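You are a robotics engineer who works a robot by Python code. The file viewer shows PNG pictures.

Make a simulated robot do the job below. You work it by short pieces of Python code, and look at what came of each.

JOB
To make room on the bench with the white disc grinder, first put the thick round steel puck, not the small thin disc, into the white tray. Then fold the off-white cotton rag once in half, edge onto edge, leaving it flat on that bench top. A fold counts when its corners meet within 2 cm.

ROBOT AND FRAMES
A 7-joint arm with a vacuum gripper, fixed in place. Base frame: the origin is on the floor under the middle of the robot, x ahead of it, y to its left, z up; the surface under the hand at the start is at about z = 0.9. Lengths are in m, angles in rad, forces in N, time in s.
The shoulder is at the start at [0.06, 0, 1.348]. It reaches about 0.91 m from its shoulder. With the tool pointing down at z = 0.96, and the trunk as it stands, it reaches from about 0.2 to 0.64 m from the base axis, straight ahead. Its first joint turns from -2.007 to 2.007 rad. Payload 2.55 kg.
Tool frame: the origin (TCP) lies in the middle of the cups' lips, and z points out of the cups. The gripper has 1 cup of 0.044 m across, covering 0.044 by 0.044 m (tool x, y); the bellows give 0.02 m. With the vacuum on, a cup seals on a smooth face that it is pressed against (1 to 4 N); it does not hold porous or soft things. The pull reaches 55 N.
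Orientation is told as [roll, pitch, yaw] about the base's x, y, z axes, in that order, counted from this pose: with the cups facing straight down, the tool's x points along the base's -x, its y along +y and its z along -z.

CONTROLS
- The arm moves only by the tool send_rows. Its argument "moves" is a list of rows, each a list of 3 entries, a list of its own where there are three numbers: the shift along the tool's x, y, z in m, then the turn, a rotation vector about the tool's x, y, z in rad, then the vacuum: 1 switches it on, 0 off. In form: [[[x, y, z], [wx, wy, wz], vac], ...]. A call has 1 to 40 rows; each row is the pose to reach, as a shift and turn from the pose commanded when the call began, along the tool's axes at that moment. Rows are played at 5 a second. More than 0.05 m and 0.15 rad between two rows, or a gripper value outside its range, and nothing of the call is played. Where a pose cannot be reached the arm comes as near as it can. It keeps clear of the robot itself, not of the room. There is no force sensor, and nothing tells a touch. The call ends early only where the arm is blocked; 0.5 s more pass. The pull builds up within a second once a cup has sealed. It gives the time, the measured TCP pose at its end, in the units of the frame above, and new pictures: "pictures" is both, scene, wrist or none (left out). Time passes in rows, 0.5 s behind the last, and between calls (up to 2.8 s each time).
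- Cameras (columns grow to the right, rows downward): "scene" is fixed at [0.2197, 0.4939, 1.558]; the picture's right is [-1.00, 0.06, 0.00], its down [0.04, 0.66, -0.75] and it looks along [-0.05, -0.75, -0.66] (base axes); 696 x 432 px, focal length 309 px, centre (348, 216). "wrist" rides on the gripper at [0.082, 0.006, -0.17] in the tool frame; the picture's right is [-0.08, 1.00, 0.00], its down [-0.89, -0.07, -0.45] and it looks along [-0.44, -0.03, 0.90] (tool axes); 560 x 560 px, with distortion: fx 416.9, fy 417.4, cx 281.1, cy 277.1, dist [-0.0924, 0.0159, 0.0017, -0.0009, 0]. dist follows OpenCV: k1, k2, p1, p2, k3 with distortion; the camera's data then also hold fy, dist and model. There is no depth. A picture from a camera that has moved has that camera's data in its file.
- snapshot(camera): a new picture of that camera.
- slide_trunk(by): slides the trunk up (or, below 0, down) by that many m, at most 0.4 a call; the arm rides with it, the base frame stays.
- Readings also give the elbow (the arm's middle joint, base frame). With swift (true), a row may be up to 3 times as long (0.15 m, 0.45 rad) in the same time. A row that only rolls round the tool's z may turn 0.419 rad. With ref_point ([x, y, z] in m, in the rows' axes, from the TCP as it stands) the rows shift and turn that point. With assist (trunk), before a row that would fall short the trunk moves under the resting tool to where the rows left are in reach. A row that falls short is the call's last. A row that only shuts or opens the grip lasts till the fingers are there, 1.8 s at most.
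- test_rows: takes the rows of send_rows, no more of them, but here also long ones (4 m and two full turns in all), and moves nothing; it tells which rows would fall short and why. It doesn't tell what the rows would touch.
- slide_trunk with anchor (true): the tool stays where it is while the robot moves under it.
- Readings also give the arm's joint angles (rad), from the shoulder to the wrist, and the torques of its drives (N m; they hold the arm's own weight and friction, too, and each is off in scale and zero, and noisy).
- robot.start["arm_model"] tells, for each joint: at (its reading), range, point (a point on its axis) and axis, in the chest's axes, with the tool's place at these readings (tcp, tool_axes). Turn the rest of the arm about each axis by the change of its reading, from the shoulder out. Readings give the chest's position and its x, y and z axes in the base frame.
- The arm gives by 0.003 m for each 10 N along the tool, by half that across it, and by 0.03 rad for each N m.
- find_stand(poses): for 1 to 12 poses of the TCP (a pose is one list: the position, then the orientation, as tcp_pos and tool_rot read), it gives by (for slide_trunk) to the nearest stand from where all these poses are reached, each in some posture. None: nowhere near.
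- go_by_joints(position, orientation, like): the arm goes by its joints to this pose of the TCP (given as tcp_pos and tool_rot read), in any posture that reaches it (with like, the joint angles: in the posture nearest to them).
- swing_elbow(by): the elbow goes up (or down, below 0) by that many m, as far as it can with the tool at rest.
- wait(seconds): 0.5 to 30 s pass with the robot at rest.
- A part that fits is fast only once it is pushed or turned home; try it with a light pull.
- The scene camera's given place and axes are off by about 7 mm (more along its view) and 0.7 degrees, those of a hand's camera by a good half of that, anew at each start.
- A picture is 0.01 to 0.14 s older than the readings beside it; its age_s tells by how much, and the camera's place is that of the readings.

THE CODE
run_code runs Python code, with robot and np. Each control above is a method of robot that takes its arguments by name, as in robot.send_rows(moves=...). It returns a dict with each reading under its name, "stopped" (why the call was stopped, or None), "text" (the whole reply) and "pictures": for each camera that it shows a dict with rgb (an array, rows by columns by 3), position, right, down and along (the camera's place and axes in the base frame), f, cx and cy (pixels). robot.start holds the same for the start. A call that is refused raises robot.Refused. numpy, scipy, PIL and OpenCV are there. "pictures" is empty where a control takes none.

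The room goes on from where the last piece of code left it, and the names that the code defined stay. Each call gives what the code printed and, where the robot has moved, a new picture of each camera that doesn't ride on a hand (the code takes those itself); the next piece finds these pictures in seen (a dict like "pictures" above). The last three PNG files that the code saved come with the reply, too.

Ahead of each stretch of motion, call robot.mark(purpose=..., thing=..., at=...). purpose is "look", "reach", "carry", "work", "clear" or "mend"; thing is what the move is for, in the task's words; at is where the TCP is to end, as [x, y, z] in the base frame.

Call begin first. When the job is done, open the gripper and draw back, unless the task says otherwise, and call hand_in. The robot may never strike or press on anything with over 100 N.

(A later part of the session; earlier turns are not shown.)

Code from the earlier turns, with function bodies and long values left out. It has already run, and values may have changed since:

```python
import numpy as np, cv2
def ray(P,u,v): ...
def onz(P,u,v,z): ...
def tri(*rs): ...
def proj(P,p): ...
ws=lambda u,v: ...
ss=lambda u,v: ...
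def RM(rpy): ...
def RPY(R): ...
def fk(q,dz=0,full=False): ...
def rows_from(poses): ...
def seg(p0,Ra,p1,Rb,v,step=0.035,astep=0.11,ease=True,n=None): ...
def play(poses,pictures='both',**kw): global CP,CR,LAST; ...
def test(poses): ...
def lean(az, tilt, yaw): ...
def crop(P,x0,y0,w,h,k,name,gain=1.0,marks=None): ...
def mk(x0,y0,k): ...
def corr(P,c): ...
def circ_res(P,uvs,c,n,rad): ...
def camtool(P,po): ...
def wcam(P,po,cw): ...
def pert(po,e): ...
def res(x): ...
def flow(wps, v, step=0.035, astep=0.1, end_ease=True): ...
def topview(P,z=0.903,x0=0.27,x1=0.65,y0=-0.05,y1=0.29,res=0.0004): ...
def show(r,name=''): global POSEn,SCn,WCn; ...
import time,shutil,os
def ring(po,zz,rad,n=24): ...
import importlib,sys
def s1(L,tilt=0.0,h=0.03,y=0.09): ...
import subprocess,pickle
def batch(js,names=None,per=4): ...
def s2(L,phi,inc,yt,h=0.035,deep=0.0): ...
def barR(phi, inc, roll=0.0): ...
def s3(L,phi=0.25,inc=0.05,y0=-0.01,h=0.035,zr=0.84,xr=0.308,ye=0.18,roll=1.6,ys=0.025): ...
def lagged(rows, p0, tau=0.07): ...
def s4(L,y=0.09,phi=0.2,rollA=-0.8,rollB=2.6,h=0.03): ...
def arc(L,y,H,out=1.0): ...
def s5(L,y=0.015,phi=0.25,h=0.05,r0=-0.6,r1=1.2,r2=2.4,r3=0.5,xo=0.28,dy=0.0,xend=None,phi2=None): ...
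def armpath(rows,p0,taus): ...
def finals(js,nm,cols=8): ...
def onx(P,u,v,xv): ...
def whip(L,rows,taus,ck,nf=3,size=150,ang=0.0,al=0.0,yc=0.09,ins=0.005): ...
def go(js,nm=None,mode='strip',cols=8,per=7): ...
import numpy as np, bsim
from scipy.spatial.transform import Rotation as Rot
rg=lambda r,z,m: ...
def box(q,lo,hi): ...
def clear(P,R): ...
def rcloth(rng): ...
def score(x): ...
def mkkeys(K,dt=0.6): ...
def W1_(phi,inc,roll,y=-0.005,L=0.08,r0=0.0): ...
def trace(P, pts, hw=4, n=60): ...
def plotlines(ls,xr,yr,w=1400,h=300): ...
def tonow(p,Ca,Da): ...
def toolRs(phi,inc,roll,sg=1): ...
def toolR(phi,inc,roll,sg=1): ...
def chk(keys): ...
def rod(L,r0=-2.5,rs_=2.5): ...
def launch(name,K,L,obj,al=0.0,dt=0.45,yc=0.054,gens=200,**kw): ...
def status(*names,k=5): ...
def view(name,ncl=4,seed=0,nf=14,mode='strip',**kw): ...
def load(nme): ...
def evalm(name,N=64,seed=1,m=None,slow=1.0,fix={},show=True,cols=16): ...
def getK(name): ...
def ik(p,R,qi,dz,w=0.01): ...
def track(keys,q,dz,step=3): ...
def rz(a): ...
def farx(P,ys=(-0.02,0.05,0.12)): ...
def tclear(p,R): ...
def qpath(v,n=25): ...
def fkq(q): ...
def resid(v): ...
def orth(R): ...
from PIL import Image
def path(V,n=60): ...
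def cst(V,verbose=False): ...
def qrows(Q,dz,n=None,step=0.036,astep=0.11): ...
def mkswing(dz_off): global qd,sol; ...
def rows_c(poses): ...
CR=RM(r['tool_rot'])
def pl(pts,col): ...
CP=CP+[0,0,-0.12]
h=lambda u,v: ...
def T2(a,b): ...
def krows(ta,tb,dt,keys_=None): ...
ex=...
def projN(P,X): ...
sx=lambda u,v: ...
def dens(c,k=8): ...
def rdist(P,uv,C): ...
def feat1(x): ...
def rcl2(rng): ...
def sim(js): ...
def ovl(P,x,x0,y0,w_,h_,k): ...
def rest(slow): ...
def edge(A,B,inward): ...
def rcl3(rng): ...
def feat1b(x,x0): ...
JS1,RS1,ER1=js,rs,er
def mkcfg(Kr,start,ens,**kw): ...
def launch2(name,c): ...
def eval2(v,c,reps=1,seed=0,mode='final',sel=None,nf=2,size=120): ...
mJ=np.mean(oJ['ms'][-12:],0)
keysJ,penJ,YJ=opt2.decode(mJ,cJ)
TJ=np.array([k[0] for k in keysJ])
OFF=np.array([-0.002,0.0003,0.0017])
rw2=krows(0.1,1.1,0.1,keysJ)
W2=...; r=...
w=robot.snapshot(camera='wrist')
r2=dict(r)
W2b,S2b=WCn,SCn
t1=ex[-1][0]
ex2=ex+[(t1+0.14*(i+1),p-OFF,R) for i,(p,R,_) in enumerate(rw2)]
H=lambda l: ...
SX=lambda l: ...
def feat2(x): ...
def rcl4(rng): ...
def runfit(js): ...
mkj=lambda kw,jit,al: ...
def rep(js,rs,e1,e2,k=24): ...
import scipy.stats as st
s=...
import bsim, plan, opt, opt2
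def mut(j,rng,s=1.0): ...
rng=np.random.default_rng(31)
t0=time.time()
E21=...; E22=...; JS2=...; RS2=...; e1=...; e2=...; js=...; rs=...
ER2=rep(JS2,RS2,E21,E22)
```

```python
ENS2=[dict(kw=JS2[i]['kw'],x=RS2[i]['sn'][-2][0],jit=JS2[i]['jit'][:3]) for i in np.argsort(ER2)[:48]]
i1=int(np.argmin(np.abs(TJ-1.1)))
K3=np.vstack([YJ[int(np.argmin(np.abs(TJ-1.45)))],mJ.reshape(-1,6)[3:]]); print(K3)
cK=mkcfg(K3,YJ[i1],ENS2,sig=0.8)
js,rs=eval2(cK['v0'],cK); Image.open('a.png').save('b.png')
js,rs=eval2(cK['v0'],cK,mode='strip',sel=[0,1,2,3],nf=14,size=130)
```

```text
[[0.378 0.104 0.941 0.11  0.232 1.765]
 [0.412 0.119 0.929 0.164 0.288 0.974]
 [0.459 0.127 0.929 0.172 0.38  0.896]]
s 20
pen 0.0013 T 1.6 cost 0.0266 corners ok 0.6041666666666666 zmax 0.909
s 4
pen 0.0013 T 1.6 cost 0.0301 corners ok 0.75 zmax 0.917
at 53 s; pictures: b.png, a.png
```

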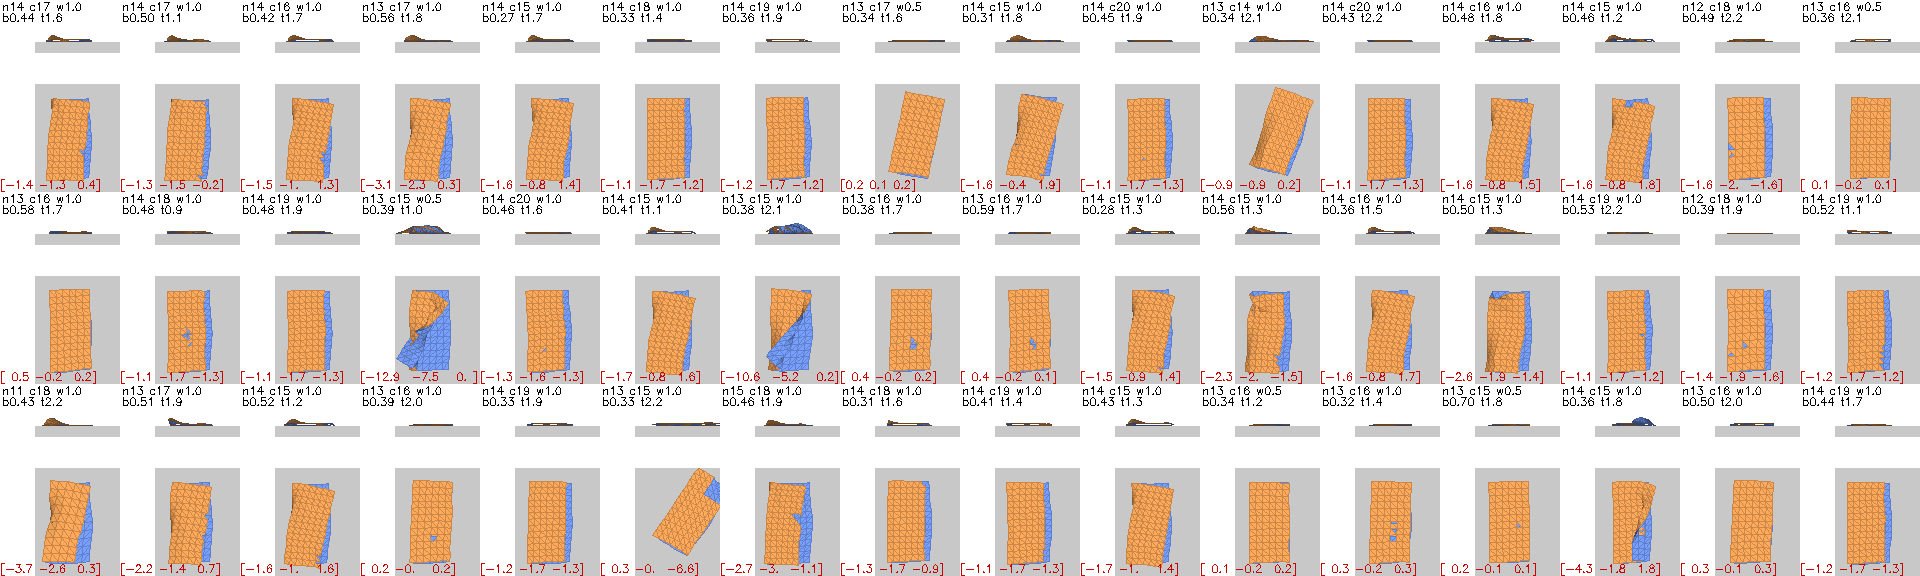

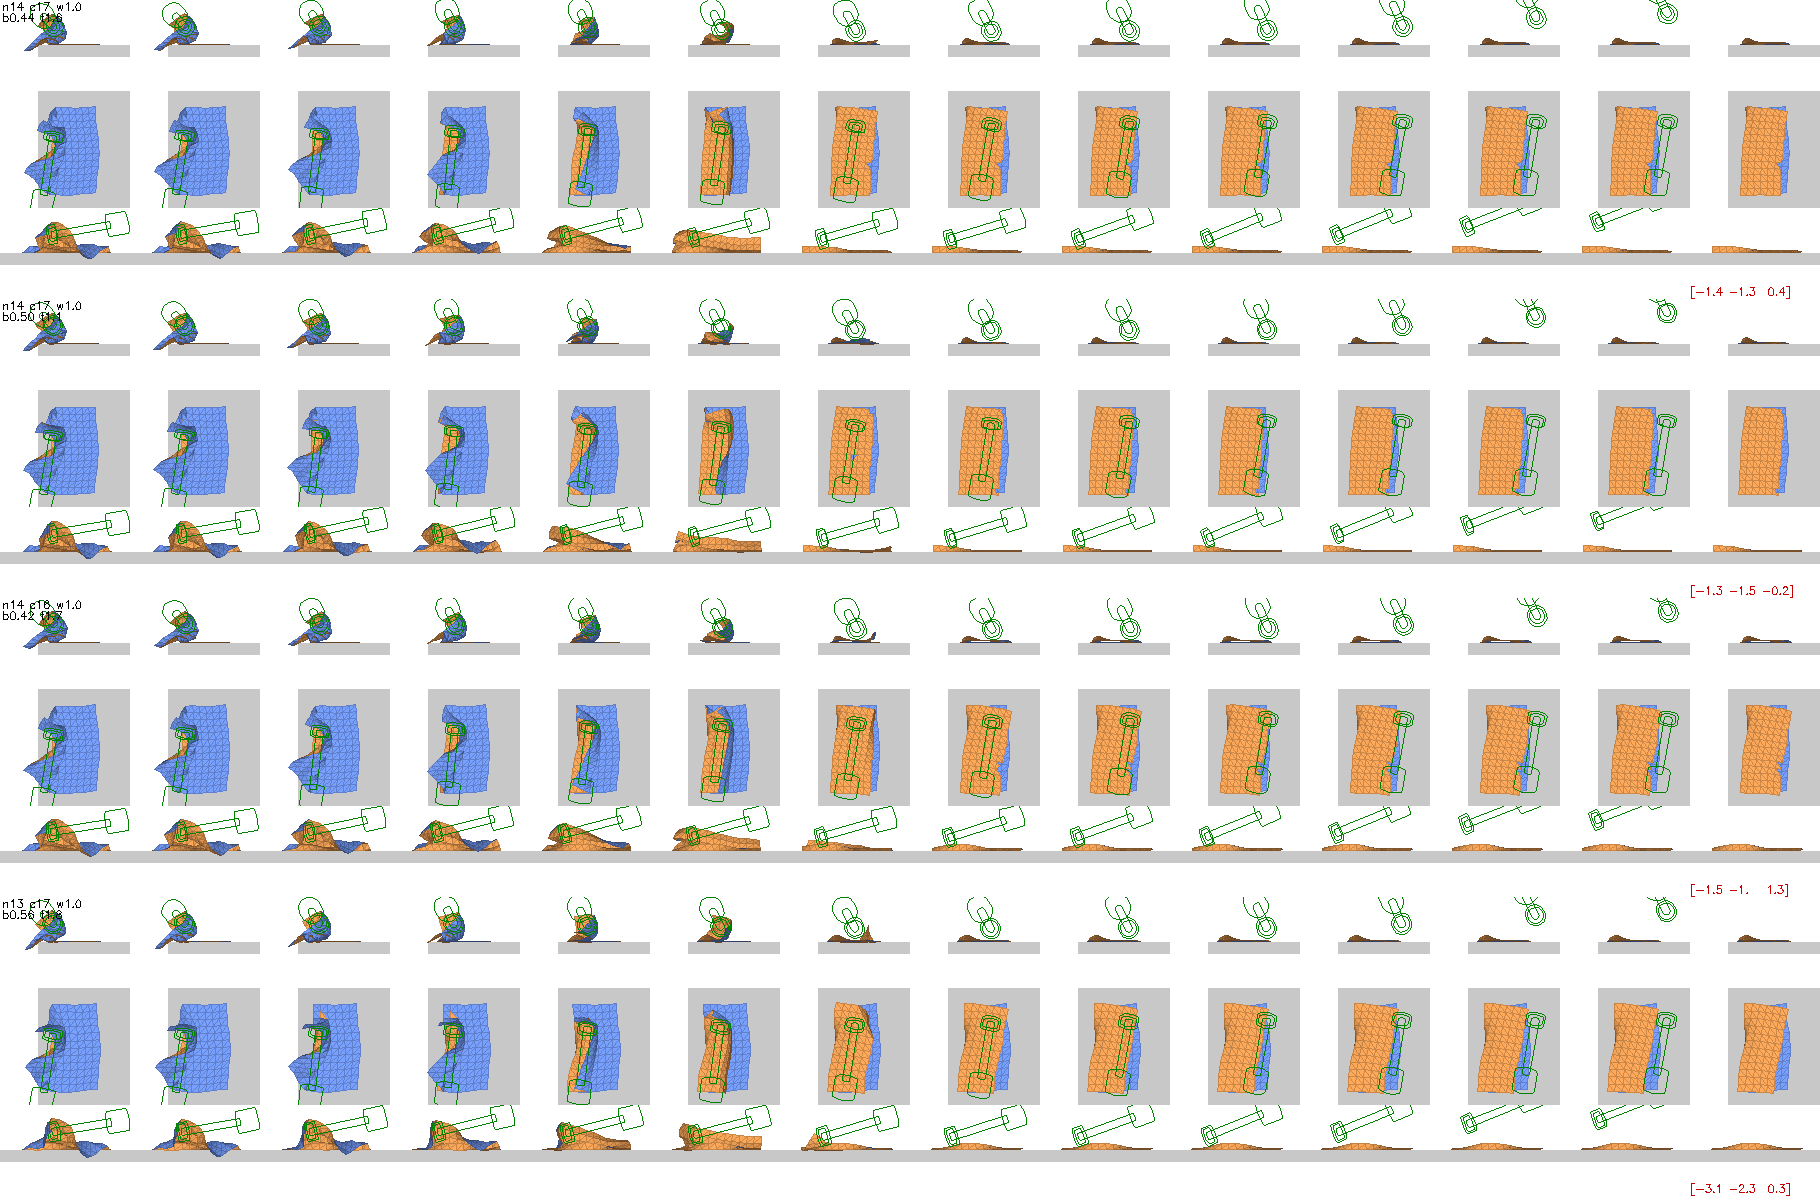

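```python
sel=[]
for n_,k_ in ((13,20),(14,14),(12,6),(15,6),(11,2)):
    sel+=[i for i in np.argsort(ER2) if JS2[i]['kw']['n']==n_][:k_]
print([(JS2[i]['kw']['n'],round(ER2[i]*1e3,1)) for i in sel])
ENS2=[dict(kw=JS2[i]['kw'],x=RS2[i]['sn'][-2][0],jit=JS2[i]['jit'][:3]) for i in sel if ER2[i]<0.009]
K4=np.array([[0.370,0.099,0.943,0.11,0.21,2.0],[0.392,0.11,0.936,0.135,0.25,1.45],[0.418,0.12,0.929,0.164,0.29,0.97],[0.455,0.127,0.929,0.172,0.37,0.9]])
cK=mkcfg(K4,YJ[i1],ENS2,sig=0.9,dt=0.35,decay=0.992); launch2('K1',cK); time.sleep(2900); status('K1'); oK=pickle.load(open('K1.out','rb')); print(oK['m'].reshape(-1,6),oK['sig'])
```

```text
[(13, np.float64(5.9)), (13, np.float64(6.1)), (13, np.float64(6.2)), (13, np.float64(6.3)), (13, np.float64(6.3)), (13, np.float64(6.3)), (13, np.float64(6.4)), (13, np.float64(6.4)), (13, np.float64(6.4)), (13, np.float64(6.5)), (13, np.float64(6.5)), (13, np.float64(6.5)), (13, np.float64(6.6)), (13, np.float64(6.6)), (13, np.float64(6.6)), (13, np.float64(6.6)), (13, np.float64(6.7)), (13, np.float64(6.7)), (13, np.float64(6.7)), (13, np.float64(6.7)), (14, np.float64(5.2)), (14, np.float64(5.7)), (14, np.float64(5.8)), (14, np.float64(6.0)), (14, np.float64(6.1)), (14, np.float64(6.1)), (14, np.float64(6.1)), (14, np.float64(6.1)), (14, np.float64(6.2)), (14, np.float64(6.3)), (14, np.float64(6.3)), (14, np.float64(6.3)), (14, np.float64(6.3)), (14, np.float64(6.3)), (12, np.float64(6.3)), (12, np.float64(6.4)), (12, np.float64(6.8)), (12, np.float64(6.8)), (12, np.float64(6.8)), (12, np.float64(6.8)), (15, np.float64(6.5)), (15, np.float64(7.8)), (15, np.float64(8.0)), (15, np.float64(8.4)), (15, np.float64(8.5)), (15, np.float64(8.5)), (11, np.float64(6.5)), (11, np.float64(33.4))]
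K1 90 None
[[0.033 0.032 0.024 0.027 0.026 0.026 0.028 0.028 0.026 0.026 0.025 0.024 0.025 0.025 0.026 0.024 0.023 0.024]
 [0.005 0.006 0.005 0.005 0.005 0.005 0.006 0.005 0.005 0.005 0.005 0.005 0.006 0.005 0.006 0.005 0.004 0.005]
 [0.369 0.262 0.447 0.394 0.431 0.366 0.397 0.366 0.369 0.381 0.394 0.438 0.334 0.406 0.434 0.494 0.441 0.416]]
[[0.366 0.112 0.938 0.155 0.255 2.416]
 [0.396 0.105 0.926 0.163 0.394 1.418]
 [0.42  0.122 0.921 0.209 0.394 0.675]
 [0.457 0.136 0.92  0.214 0.364 1.026]] 0.43681043359048727
at 53 s; pictures: none, as the robot has not moved
```

```python
open('K1.stop','w').close(); time.sleep(40); oK=pickle.load(open('K1.out','rb')); mK=np.mean(oK['ms'][-15:],0); print(mK.reshape(-1,6))
js,rs=eval2(mK,cK); Image.open('a.png').save('b.png')
js,rs=eval2(mK,cK,mode='strip',sel=[0,1,20,21],nf=14,size=130)
keysK,penK,YK=opt2.decode(mK,cK); TK=np.array([k[0] for k in keysK]); print(np.c_[TK,YK,plan.clear(YK[:,:3],opt.toolRv(YK[:,3:]))][::2])
```

```text
[[0.366 0.11  0.937 0.145 0.233 2.385]
 [0.396 0.106 0.927 0.16  0.406 1.499]
 [0.421 0.12  0.922 0.23  0.388 0.663]
 [0.457 0.137 0.921 0.212 0.35  0.975]]
s 38
pen 0.0021 T 2.2 cost 0.0261 corners ok 0.7446808510638298 zmax 0.905
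s 7
pen 0.0021 T 2.2 cost 0.016 corners ok 1.0 zmax 0.91
[[0.    0.353 0.092 0.942 0.161 0.158 2.135 0.018]
 [0.1   0.354 0.093 0.941 0.16  0.161 2.149 0.018]
 [0.2   0.357 0.099 0.94  0.155 0.179 2.234 0.017]
 [0.3   0.361 0.106 0.939 0.148 0.206 2.335 0.015]
 [0.4   0.366 0.11  0.937 0.145 0.233 2.385 0.014]
 [0.5   0.37  0.109 0.935 0.146 0.263 2.34  0.012]
 [0.6   0.375 0.109 0.934 0.147 0.299 2.222 0.011]
 [0.7   0.381 0.108 0.932 0.149 0.338 2.055 0.009]
 [0.8   0.386 0.107 0.93  0.152 0.372 1.863 0.008]
 [0.9   0.391 0.106 0.928 0.156 0.397 1.671 0.006]
 [1.    0.396 0.106 0.927 0.16  0.406 1.502 0.005]
 [1.1   0.4   0.107 0.926 0.169 0.406 1.332 0.004]
 [1.2   0.404 0.109 0.925 0.184 0.403 1.136 0.002]
 [1.3   0.408 0.111 0.924 0.201 0.4   0.943 0.002]
 [1.4   0.412 0.115 0.924 0.217 0.396 0.782 0.001]
 [1.5   0.417 0.118 0.923 0.228 0.391 0.682 0.001]
 [1.6   0.424 0.122 0.924 0.23  0.385 0.673 0.001]
 [1.7   0.434 0.128 0.924 0.224 0.372 0.771 0.001]
 [1.8   0.446 0.134 0.923 0.216 0.358 0.9   0.001]
 [1.9   0.456 0.137 0.923 0.212 0.35  0.974 0.001]
 [2.    0.464 0.137 0.927 0.212 0.35  0.975 0.005]
 [2.1   0.471 0.137 0.94  0.212 0.35  0.975 0.014]
 [2.2   0.477 0.137 0.959 0.212 0.35  0.975 0.028]]
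at 53 s; pictures: b.png, a.png
```

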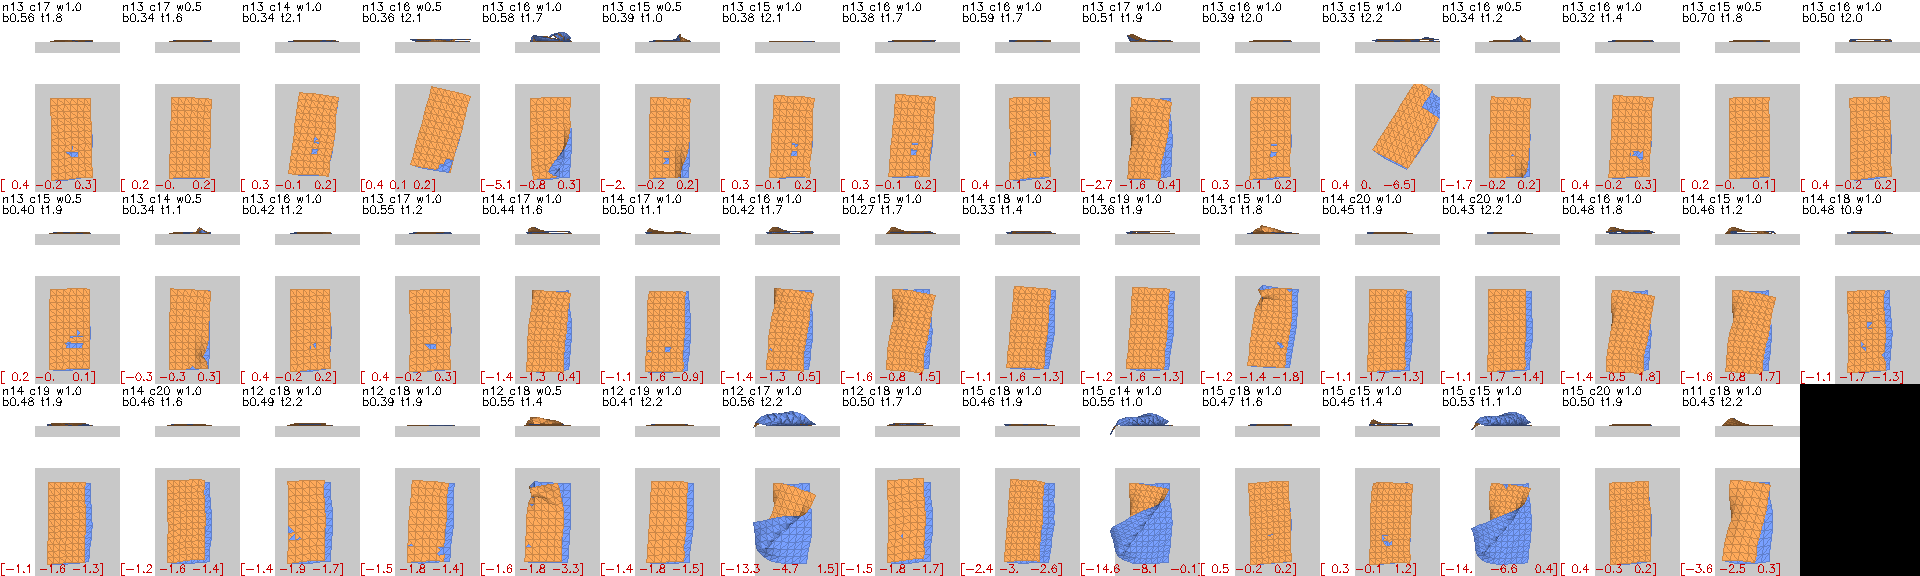

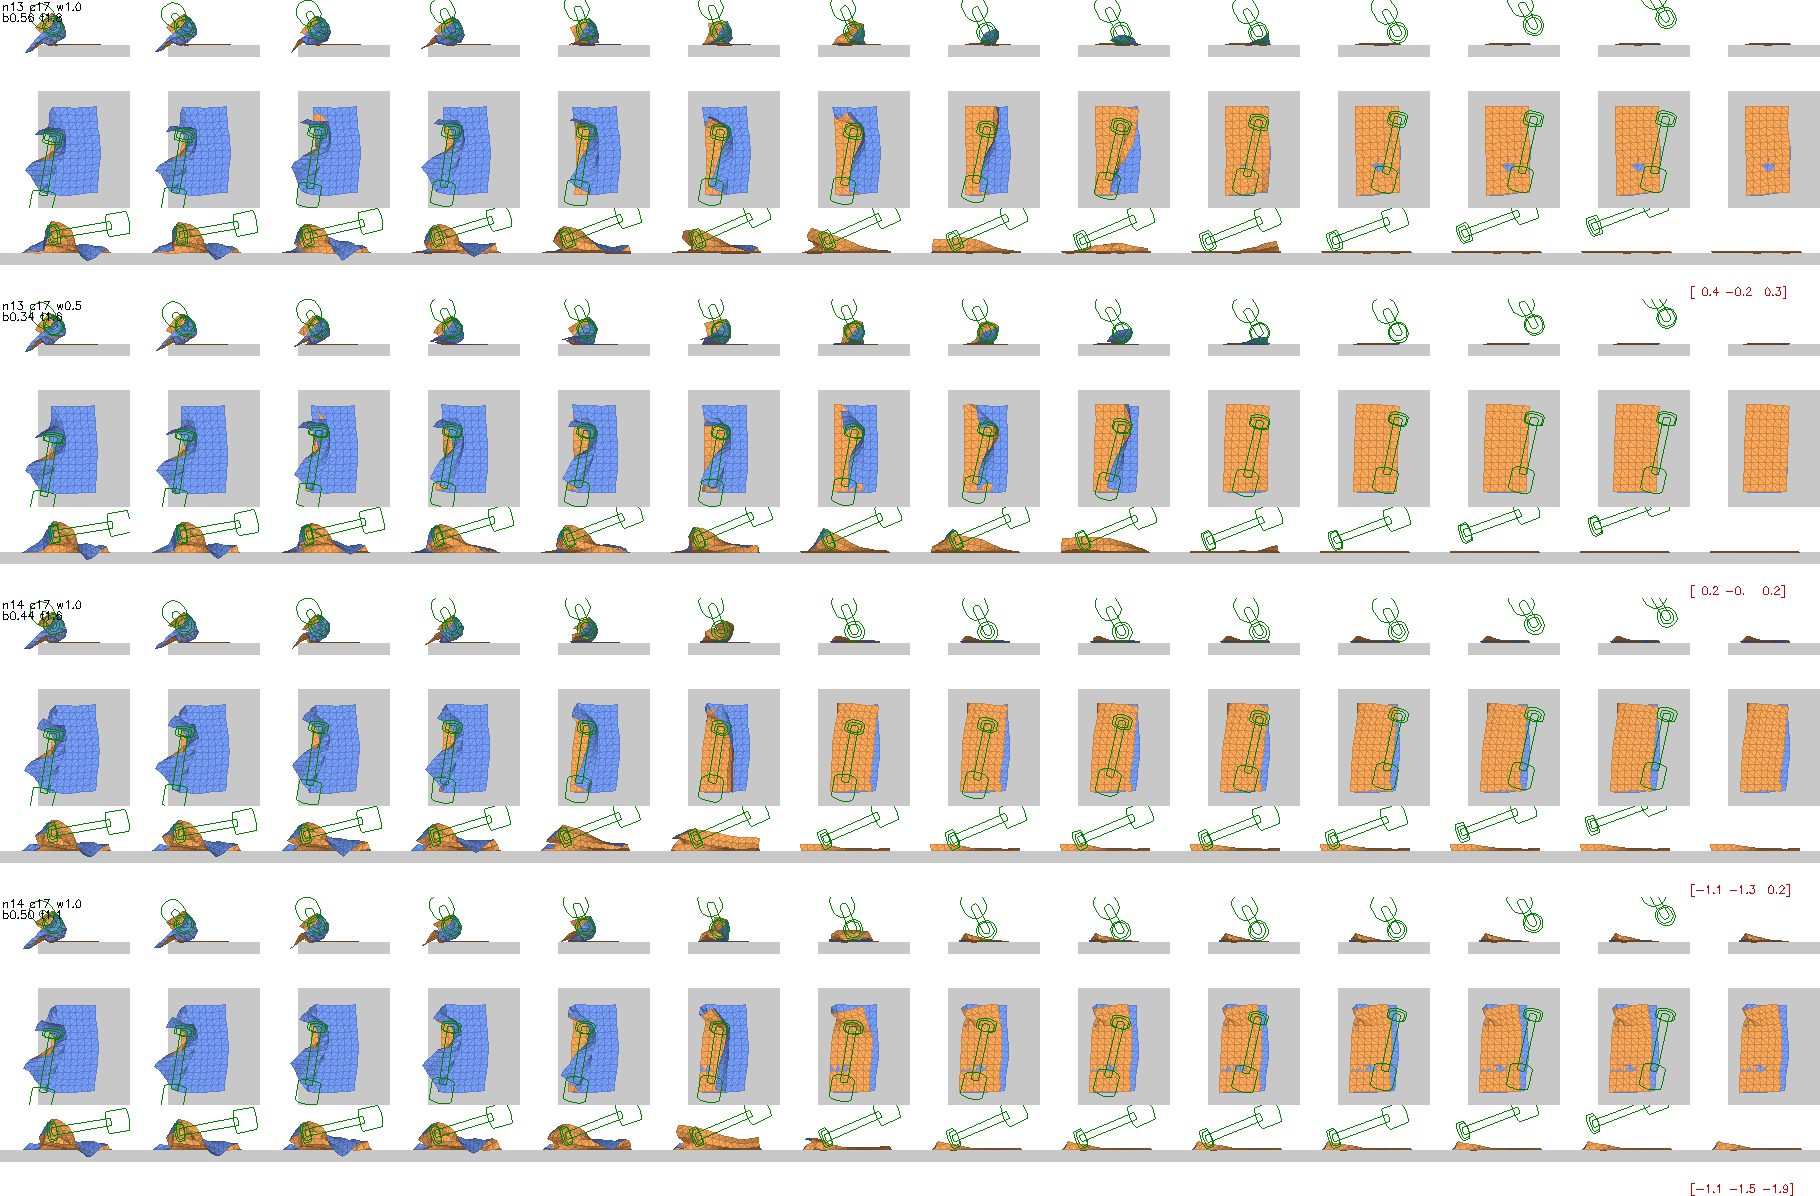

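```python
def evalkeys(ks,ens,seed=0,show=True):
    rng=np.random.default_rng(seed); js=[dict(opt2.mkjob((ks,0,None),e,opt2.rj(rng)),o=(0.38,0.055,0.9),size=120) for e in ens]
    rs=go(js,[(f"n{e['kw']['n']} c{e['kw']['c']*1e3:.0f} w{e['kw']['warp']}",f"b{e['kw']['mub']:.2f} t{e['kw']['mut']:.1f}") for e in ens],mode='final',cols=16)
    cs=np.array([opt2.cost(r_) for r_ in rs]); cr=np.array([np.linalg.norm(r_['x'][0,[0,-1]]-r_['x'][-1,[0,-1]],axis=1).max() for r_ in rs]); print('cost',cs.mean().round(4),'ok',(cr<0.02).mean().round(2),np.nonzero(cr>0.025)[0]); return rs
for nme,f in [('slow1.33',lambda t:t*1.33),('slow2',lambda t:t*2),('pause.7',lambda t:t*1.33+0.5*(t>0.701)),('pause.85',lambda t:t*1.33+0.5*(t>0.851))]:
    ks=[(f(t),p,R) for t,p,R in keysK]; print(nme); rs=evalkeys(ks,ENS2)
```

```text
slow1.33
s 46
cost 0.0267 ok 0.68 [17 26 31 36 38 40 41 44 46]
slow2
s 56
cost 0.0268 ok 0.72 [ 9 17 21 26 31 36 38 40 41 44 46]
pause.7
s 56
cost 0.0268 ok 0.72 [ 9 17 21 26 31 36 38 40 41 44 46]
pause.85
s 52
cost 0.0265 ok 0.7 [ 5  8 26 30 31 36 38 40 41 44 46]
at 53 s; pictures: a.png
```

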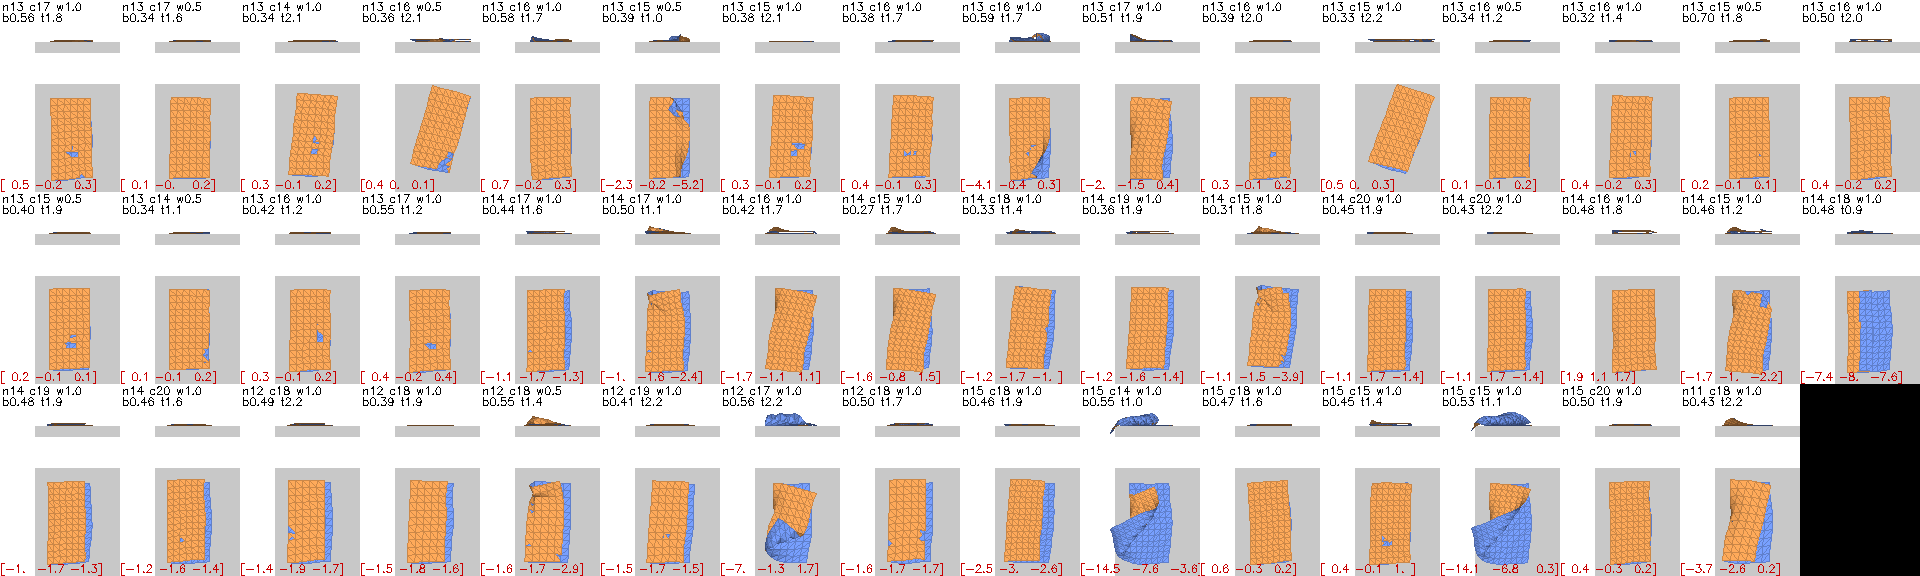

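```python
OFF=np.array([-0.0015,0.0,0.001])
rw3=krows(0.0,0.75,0.15,keysK)
tx=robot.test_rows(moves=rows_c(rw3+krows(0.75,2.2,0.15,keysK)))['text']; print(tx)
if 'every row' in tx:
    robot.mark(purpose='work',thing='off-white cotton rag',at=[float(x) for x in rw3[-1][0]])
    r=play(rw3,swift=True); show(r); print('err',np.array(r['tcp_pos'])-CP,Rot.from_matrix(RM(r['tool_rot'])@CR.T).as_rotvec()); W3,S3=WCn,SCn
```

```text
every row is in reach
stopped None [] t 54.2 tcp [0.382, 0.109, 0.9314] cmd [0.382 0.107 0.932] rot [1.185, -0.367, -0.007] cmd [ 1.189 -0.365 -0.009]
 q [0.471, 0.925, 0.073, 2.124, -1.899, -1.22, 1.197] tau [-0.38, -13.36, -5.8, -0.48, 0.02, -0.78, -0.04] chest [0.0005, 0.0004, 1.1929]
err [ 0.     0.002 -0.   ] [-0.004 -0.002  0.   ]
at 54 s; pictures: scene, a.png, b.png
```

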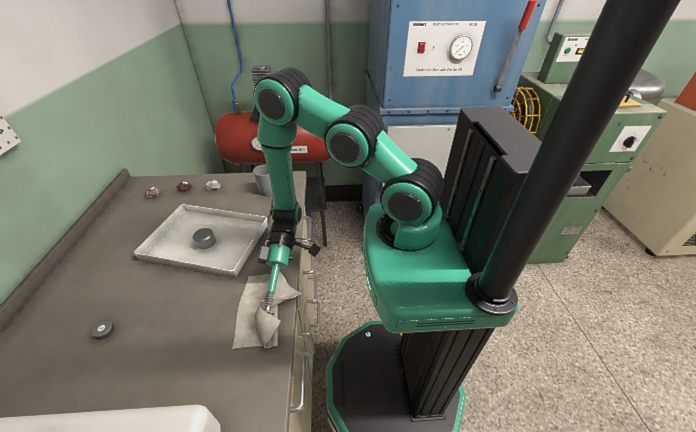

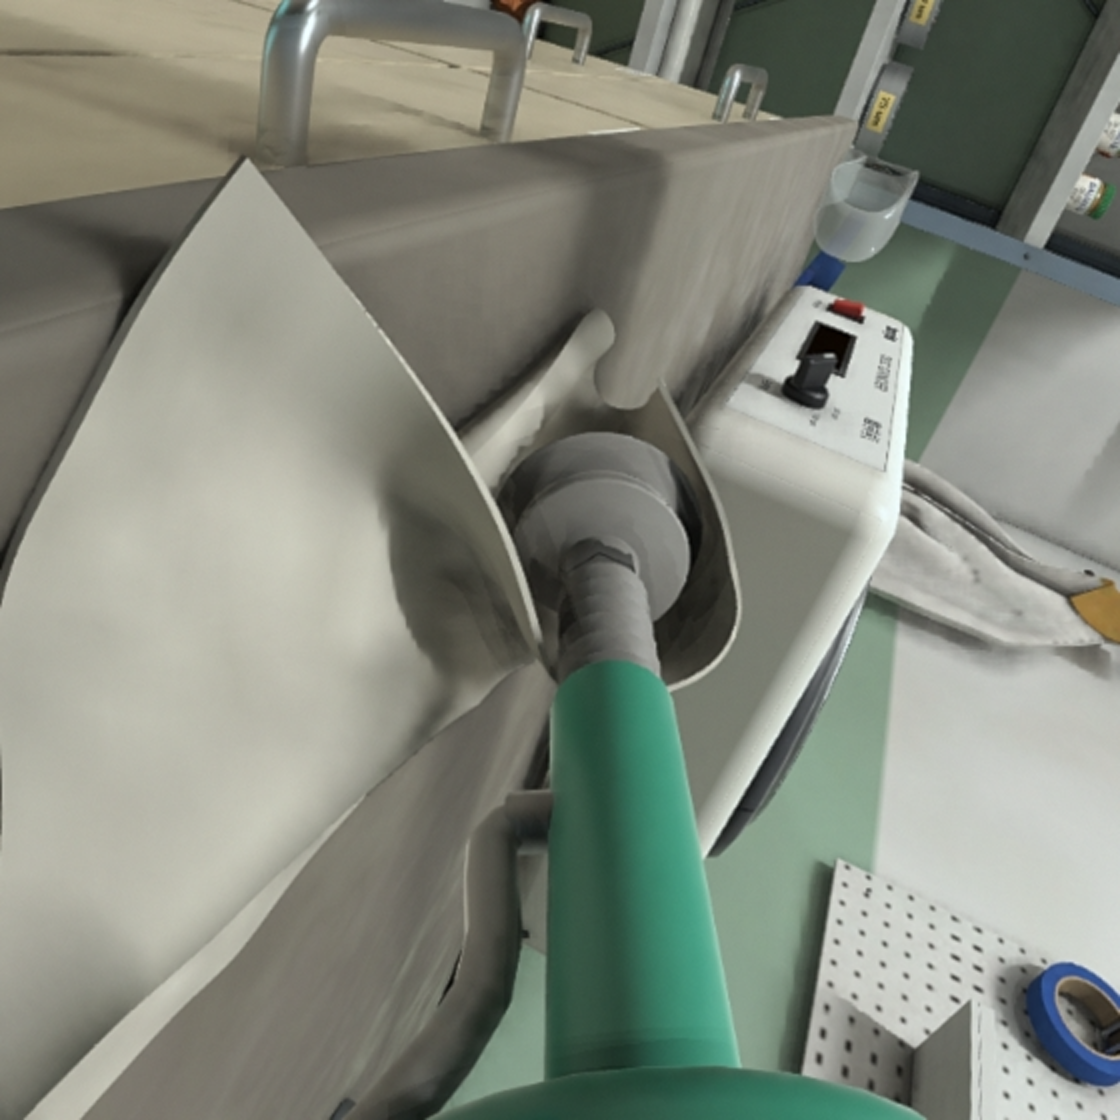

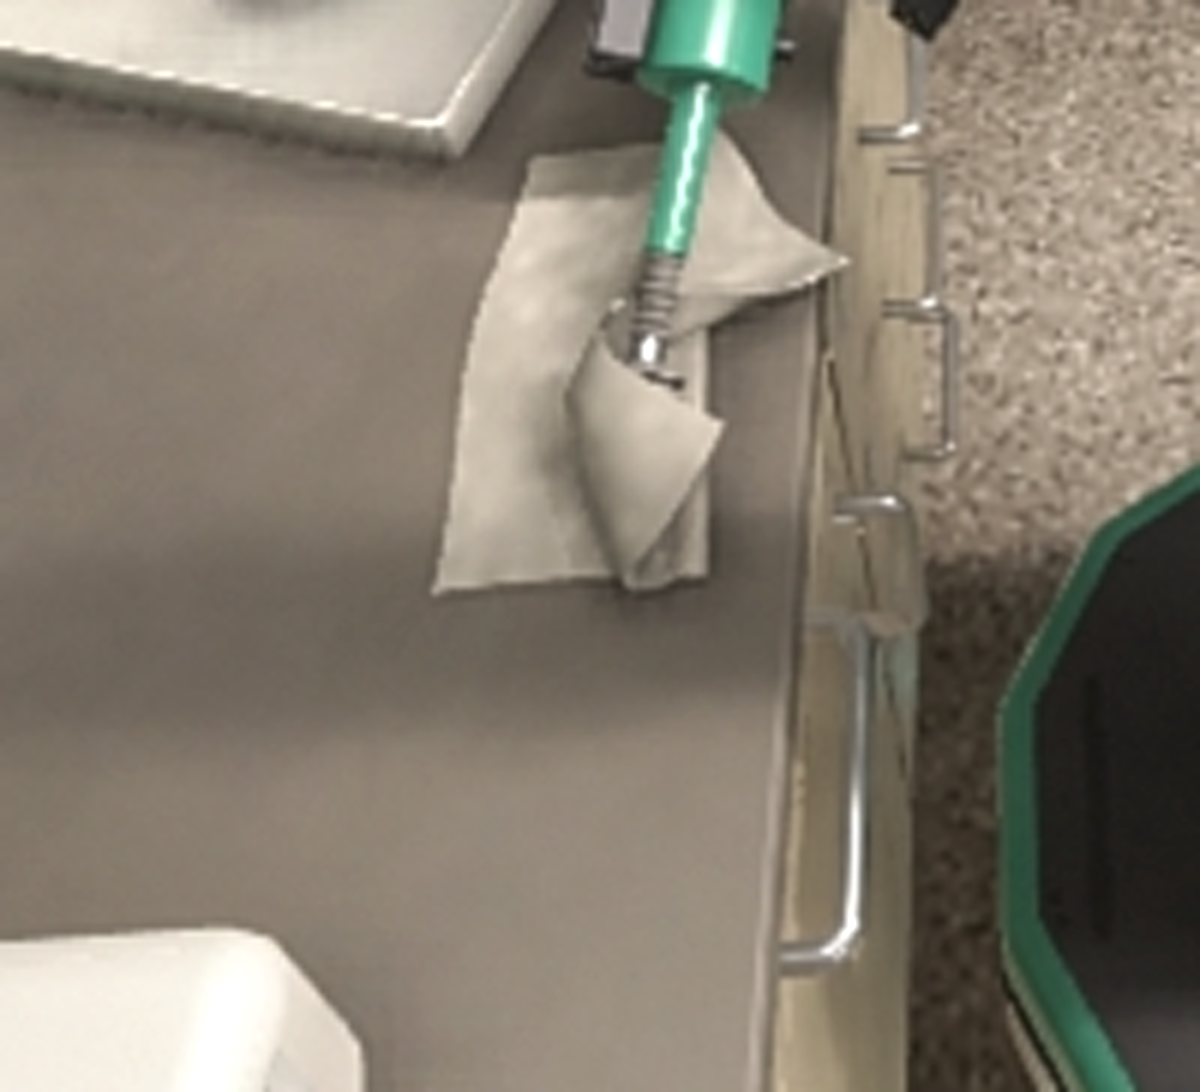

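```python
w=robot.snapshot(camera='wrist'); s=robot.snapshot(camera='scene')
r2=dict(r); r2['pictures']={**w['pictures'],**s['pictures']}; show(r2); W3b,S3b=WCn,SCn; Image.open('a.png').save('c.png')
print(np.abs(W3b['rgb'].astype(int)-W3['rgb']).mean())
print(tri(ray(W3,*h(246,158)),ray(S3,*sx(850,260))),tri(ray(W3,*h(662,380)),ray(S3,*sx(724,424))),tri(ray(W3,*h(600,312)),ray(S3,*sx(705,573))),onz(S3,*sx(432,595),0.902),onz(S3,*sx(530,157),0.902))
def feat3(x):
    hem,ym,yp=dens(x[0]),dens(x[:,0]),dens(x[:,-1]); W,S=W3,S3
    return np.r_[1.5*rdist(W,H([(246,158)]),x[0,:1]),1.5*rdist(W,H([(662,380)]),x[0,-1:]),1.5*rdist(S,SX([(850,260)]),x[0,:1]),1.5*rdist(S,SX([(724,424)]),x[0,-1:]),
      rdist(W,H([(420,380),(500,510),(552,680),(735,630),(715,500)]),hem),rdist(W,H([(130,320),(20,540)]),ym),rdist(W,H([(630,408),(598,312)]),yp),
      rdist(S,SX([(660,388),(603,340),(790,288),(700,325)]),hem),rdist(S,SX([(680,510),(632,590),(705,573),(560,580)]),yp),rdist(S,SX([(780,215),(725,132)]),ym),rdist(S,SX([(530,157)]),x[-1,:1]),rdist(S,SX([(432,595)]),x[-1,-1:])]
t2=ex2[-1][0]
ex3=ex2+[(t2+0.2*(i+1),p-OFF+[-0.001,0.001,0],R) for i,(p,R,_) in enumerate(rw3)]; ex3.append((ex3[-1][0]+0.4,ex3[-1][1],ex3[-1][2]))
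k3=[(t-t2,p,R) for t,p,R in ex3 if t>=t2]
js=[dict(x=r_['sn'][-2][0],kw=j['kw'],keys=[(t,p+j['jit'][:3],R) for t,p,R in k3],nf=3,sig=14,size=20,jit=j['jit'],al=j['al']) for j,r_ in zip(JS2,RS2)]
rs=sim(js); e3=np.nan_to_num(np.array([np.sqrt((feat3(r_['sn'][-2][0])**2).mean()) for r_ in rs]),nan=1)
def rep3(js,rs,e3,e2,k=20):
    o=np.argsort(e3)
    for i in o[:k]: print(i,round(e2[i]*1e3,1),round(e3[i]*1e3,1),{k:round(float(v),4) for k,v in js[i]['kw'].items() if k not in('parts','seed','damp','flip')},js[i]['kw']['parts'][:2,:2].ravel()[1:3])
    ims=[np.hstack([ovl(W3,rs[i]['sn'][-2][0],0,60,500,500,1),ovl(S3,rs[i]['sn'][-2][0],222,258,100,100,5)]) for i in o[:4]]
    Image.fromarray(np.vstack([np.hstack(ims[:2]),np.hstack(ims[2:])])).save('a.png')
rep3(js,rs,e3,ER2); JS3,RS3,E3=js,rs,e3
```

```text
2.863999787414966
(array([0.308, 0.025, 0.905]), [np.float64(0.0003), np.float64(0.0003)]) (array([0.347, 0.116, 0.933]), [np.float64(0.0001), np.float64(0.0001)]) (array([0.353, 0.159, 0.905]), [np.float64(0.0001), np.float64(0.0001)]) [0.452 0.16  0.902] [ 0.452 -0.039  0.902]
114 8.2 8.6 {'n': 14.0, 'c': 0.018, 'rad': 0.002, 'mub': 0.4449, 'mut': 1.3497, 'mus': 1.4127, 'muc': 0.2978, 'shear': 0.2811, 'warp': 1.0, 'ks': 0.5183} [-0.018  0.02 ]
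75 10.3 10.3 {'n': 14.0, 'c': 0.0127, 'rad': 0.0022, 'mub': 0.5624, 'mut': 1.0066, 'mus': 1.5994, 'muc': 0.4917, 'shear': 1.0, 'warp': 1.0, 'ks': 1.0} [-0.015  0.017]
178 9.1 10.8 {'n': 13.0, 'c': 0.0149, 'rad': 0.0022, 'mub': 0.4367, 'mut': 1.4686, 'mus': 1.002, 'muc': 0.2882, 'shear': 1.0, 'warp': 1.0, 'ks': 1.0} [-0.017  0.017]
207 11.7 11.4 {'n': 14.0, 'c': 0.0118, 'rad': 0.0021, 'mub': 0.6572, 'mut': 1.1589, 'mus': 0.5646, 'muc': 1.2, 'shear': 0.4342, 'warp': 1.0, 'ks': 1.0} [-0.018  0.02 ]
243 10.3 11.5 {'n': 13.0, 'c': 0.0144, 'rad': 0.0019, 'mub': 0.3526, 'mut': 1.4368, 'mus': 1.2918, 'muc': 0.2261, 'shear': 1.0, 'warp': 1.0, 'ks': 1.0} [-0.013  0.019]
205 7.8 11.6 {'n': 15.0, 'c': 0.0141, 'rad': 0.0013, 'mub': 0.5519, 'mut': 0.9577, 'mus': 0.8689, 'muc': 0.5877, 'shear': 1.0, 'warp': 1.0, 'ks': 1.0} [-0.013  0.02 ]
229 10.5 11.7 {'n': 14.0, 'c': 0.0139, 'rad': 0.0017, 'mub': 0.4423, 'mut': 1.124, 'mus': 1.1727, 'muc': 0.5872, 'shear': 1.0, 'warp': 1.0, 'ks': 1.0} [-0.019  0.017]
230 8.9 11.7 {'n': 14.0, 'c': 0.0168, 'rad': 0.0015, 'mub': 0.365, 'mut': 2.2, 'mus': 0.3363, 'muc': 0.3389, 'shear': 0.4145, 'warp': 1.0, 'ks': 0.4005} [-0.011  0.02 ]
252 10.2 11.9 {'n': 14.0, 'c': 0.0154, 'rad': 0.0015, 'mub': 0.7273, 'mut': 1.8026, 'mus': 0.61, 'muc': 0.9192, 'shear': 0.5147, 'warp': 1.0, 'ks': 0.3682} [-0.019  0.017]
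120 9.8 11.9 {'n': 14.0, 'c': 0.0129, 'rad': 0.0011, 'mub': 0.2773, 'mut': 2.1172, 'mus': 1.2099, 'muc': 0.9548, 'shear': 0.834, 'warp': 1.0, 'ks': 1.0} [-0.012  0.019]
255 8.5 12.0 {'n': 15.0, 'c': 0.0151, 'rad': 0.0017, 'mub': 0.5345, 'mut': 1.11, 'mus': 0.7322, 'muc': 0.6586, 'shear': 1.0, 'warp': 1.0, 'ks': 0.8515} [-0.013  0.02 ]
220 9.0 12.0 {'n': 12.0, 'c': 0.0153, 'rad': 0.0025, 'mub': 0.5394, 'mut': 2.049, 'mus': 1.3689, 'muc': 1.2, 'shear': 0.598, 'warp': 1.0, 'ks': 1.0} [-0.012  0.02 ]
52 6.8 12.1 {'n': 12.0, 'c': 0.0173, 'rad': 0.0018, 'mub': 0.5551, 'mut': 2.1846, 'mus': 1.5372, 'muc': 0.705, 'shear': 1.0, 'warp': 1.0, 'ks': 0.761} [-0.014  0.017]
244 10.0 12.2 {'n': 12.0, 'c': 0.0165, 'rad': 0.0018, 'mub': 0.4825, 'mut': 2.2, 'mus': 1.3502, 'muc': 1.0024, 'shear': 0.1021, 'warp': 0.5, 'ks': 0.5117} [-0.019  0.019]
180 10.4 12.3 {'n': 13.0, 'c': 0.0142, 'rad': 0.0018, 'mub': 0.6719, 'mut': 1.5513, 'mus': 0.8779, 'muc': 0.4946, 'shear': 0.5583, 'warp': 1.0, 'ks': 1.0} [-0.014  0.018]
129 10.1 12.3 {'n': 14.0, 'c': 0.018, 'rad': 0.0019, 'mub': 0.4467, 'mut': 2.1032, 'mus': 1.0192, 'muc': 0.6205, 'shear': 0.7205, 'warp': 1.0, 'ks': 0.3594} [-0.01  0.02]
206 9.8 12.4 {'n': 13.0, 'c': 0.0141, 'rad': 0.0014, 'mub': 0.3096, 'mut': 1.8999, 'mus': 0.4006, 'muc': 0.4138, 'shear': 0.772, 'warp': 1.0, 'ks': 0.8214} [-0.008  0.016]
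254 10.8 12.5 {'n': 14.0, 'c': 0.0167, 'rad': 0.0021, 'mub': 0.4934, 'mut': 1.2007, 'mus': 0.4493, 'muc': 0.2, 'shear': 0.2627, 'warp': 0.5, 'ks': 0.3276} [-0.007  0.02 ]
106 12.4 12.6 {'n': 14.0, 'c': 0.0116, 'rad': 0.0024, 'mub': 0.5649, 'mut': 0.9456, 'mus': 1.6, 'muc': 0.5557, 'shear': 1.0, 'warp': 1.0, 'ks': 0.3016} [-0.019  0.02 ]
128 11.3 12.6 {'n': 13.0, 'c': 0.0123, 'rad': 0.0011, 'mub': 0.2803, 'mut': 1.3344, 'mus': 1.3181, 'muc': 0.7767, 'shear': 1.0, 'warp': 0.5, 'ks': 0.8904} [-0.018  0.019]
at 54 s; pictures: b.png, c.png, a.png
```

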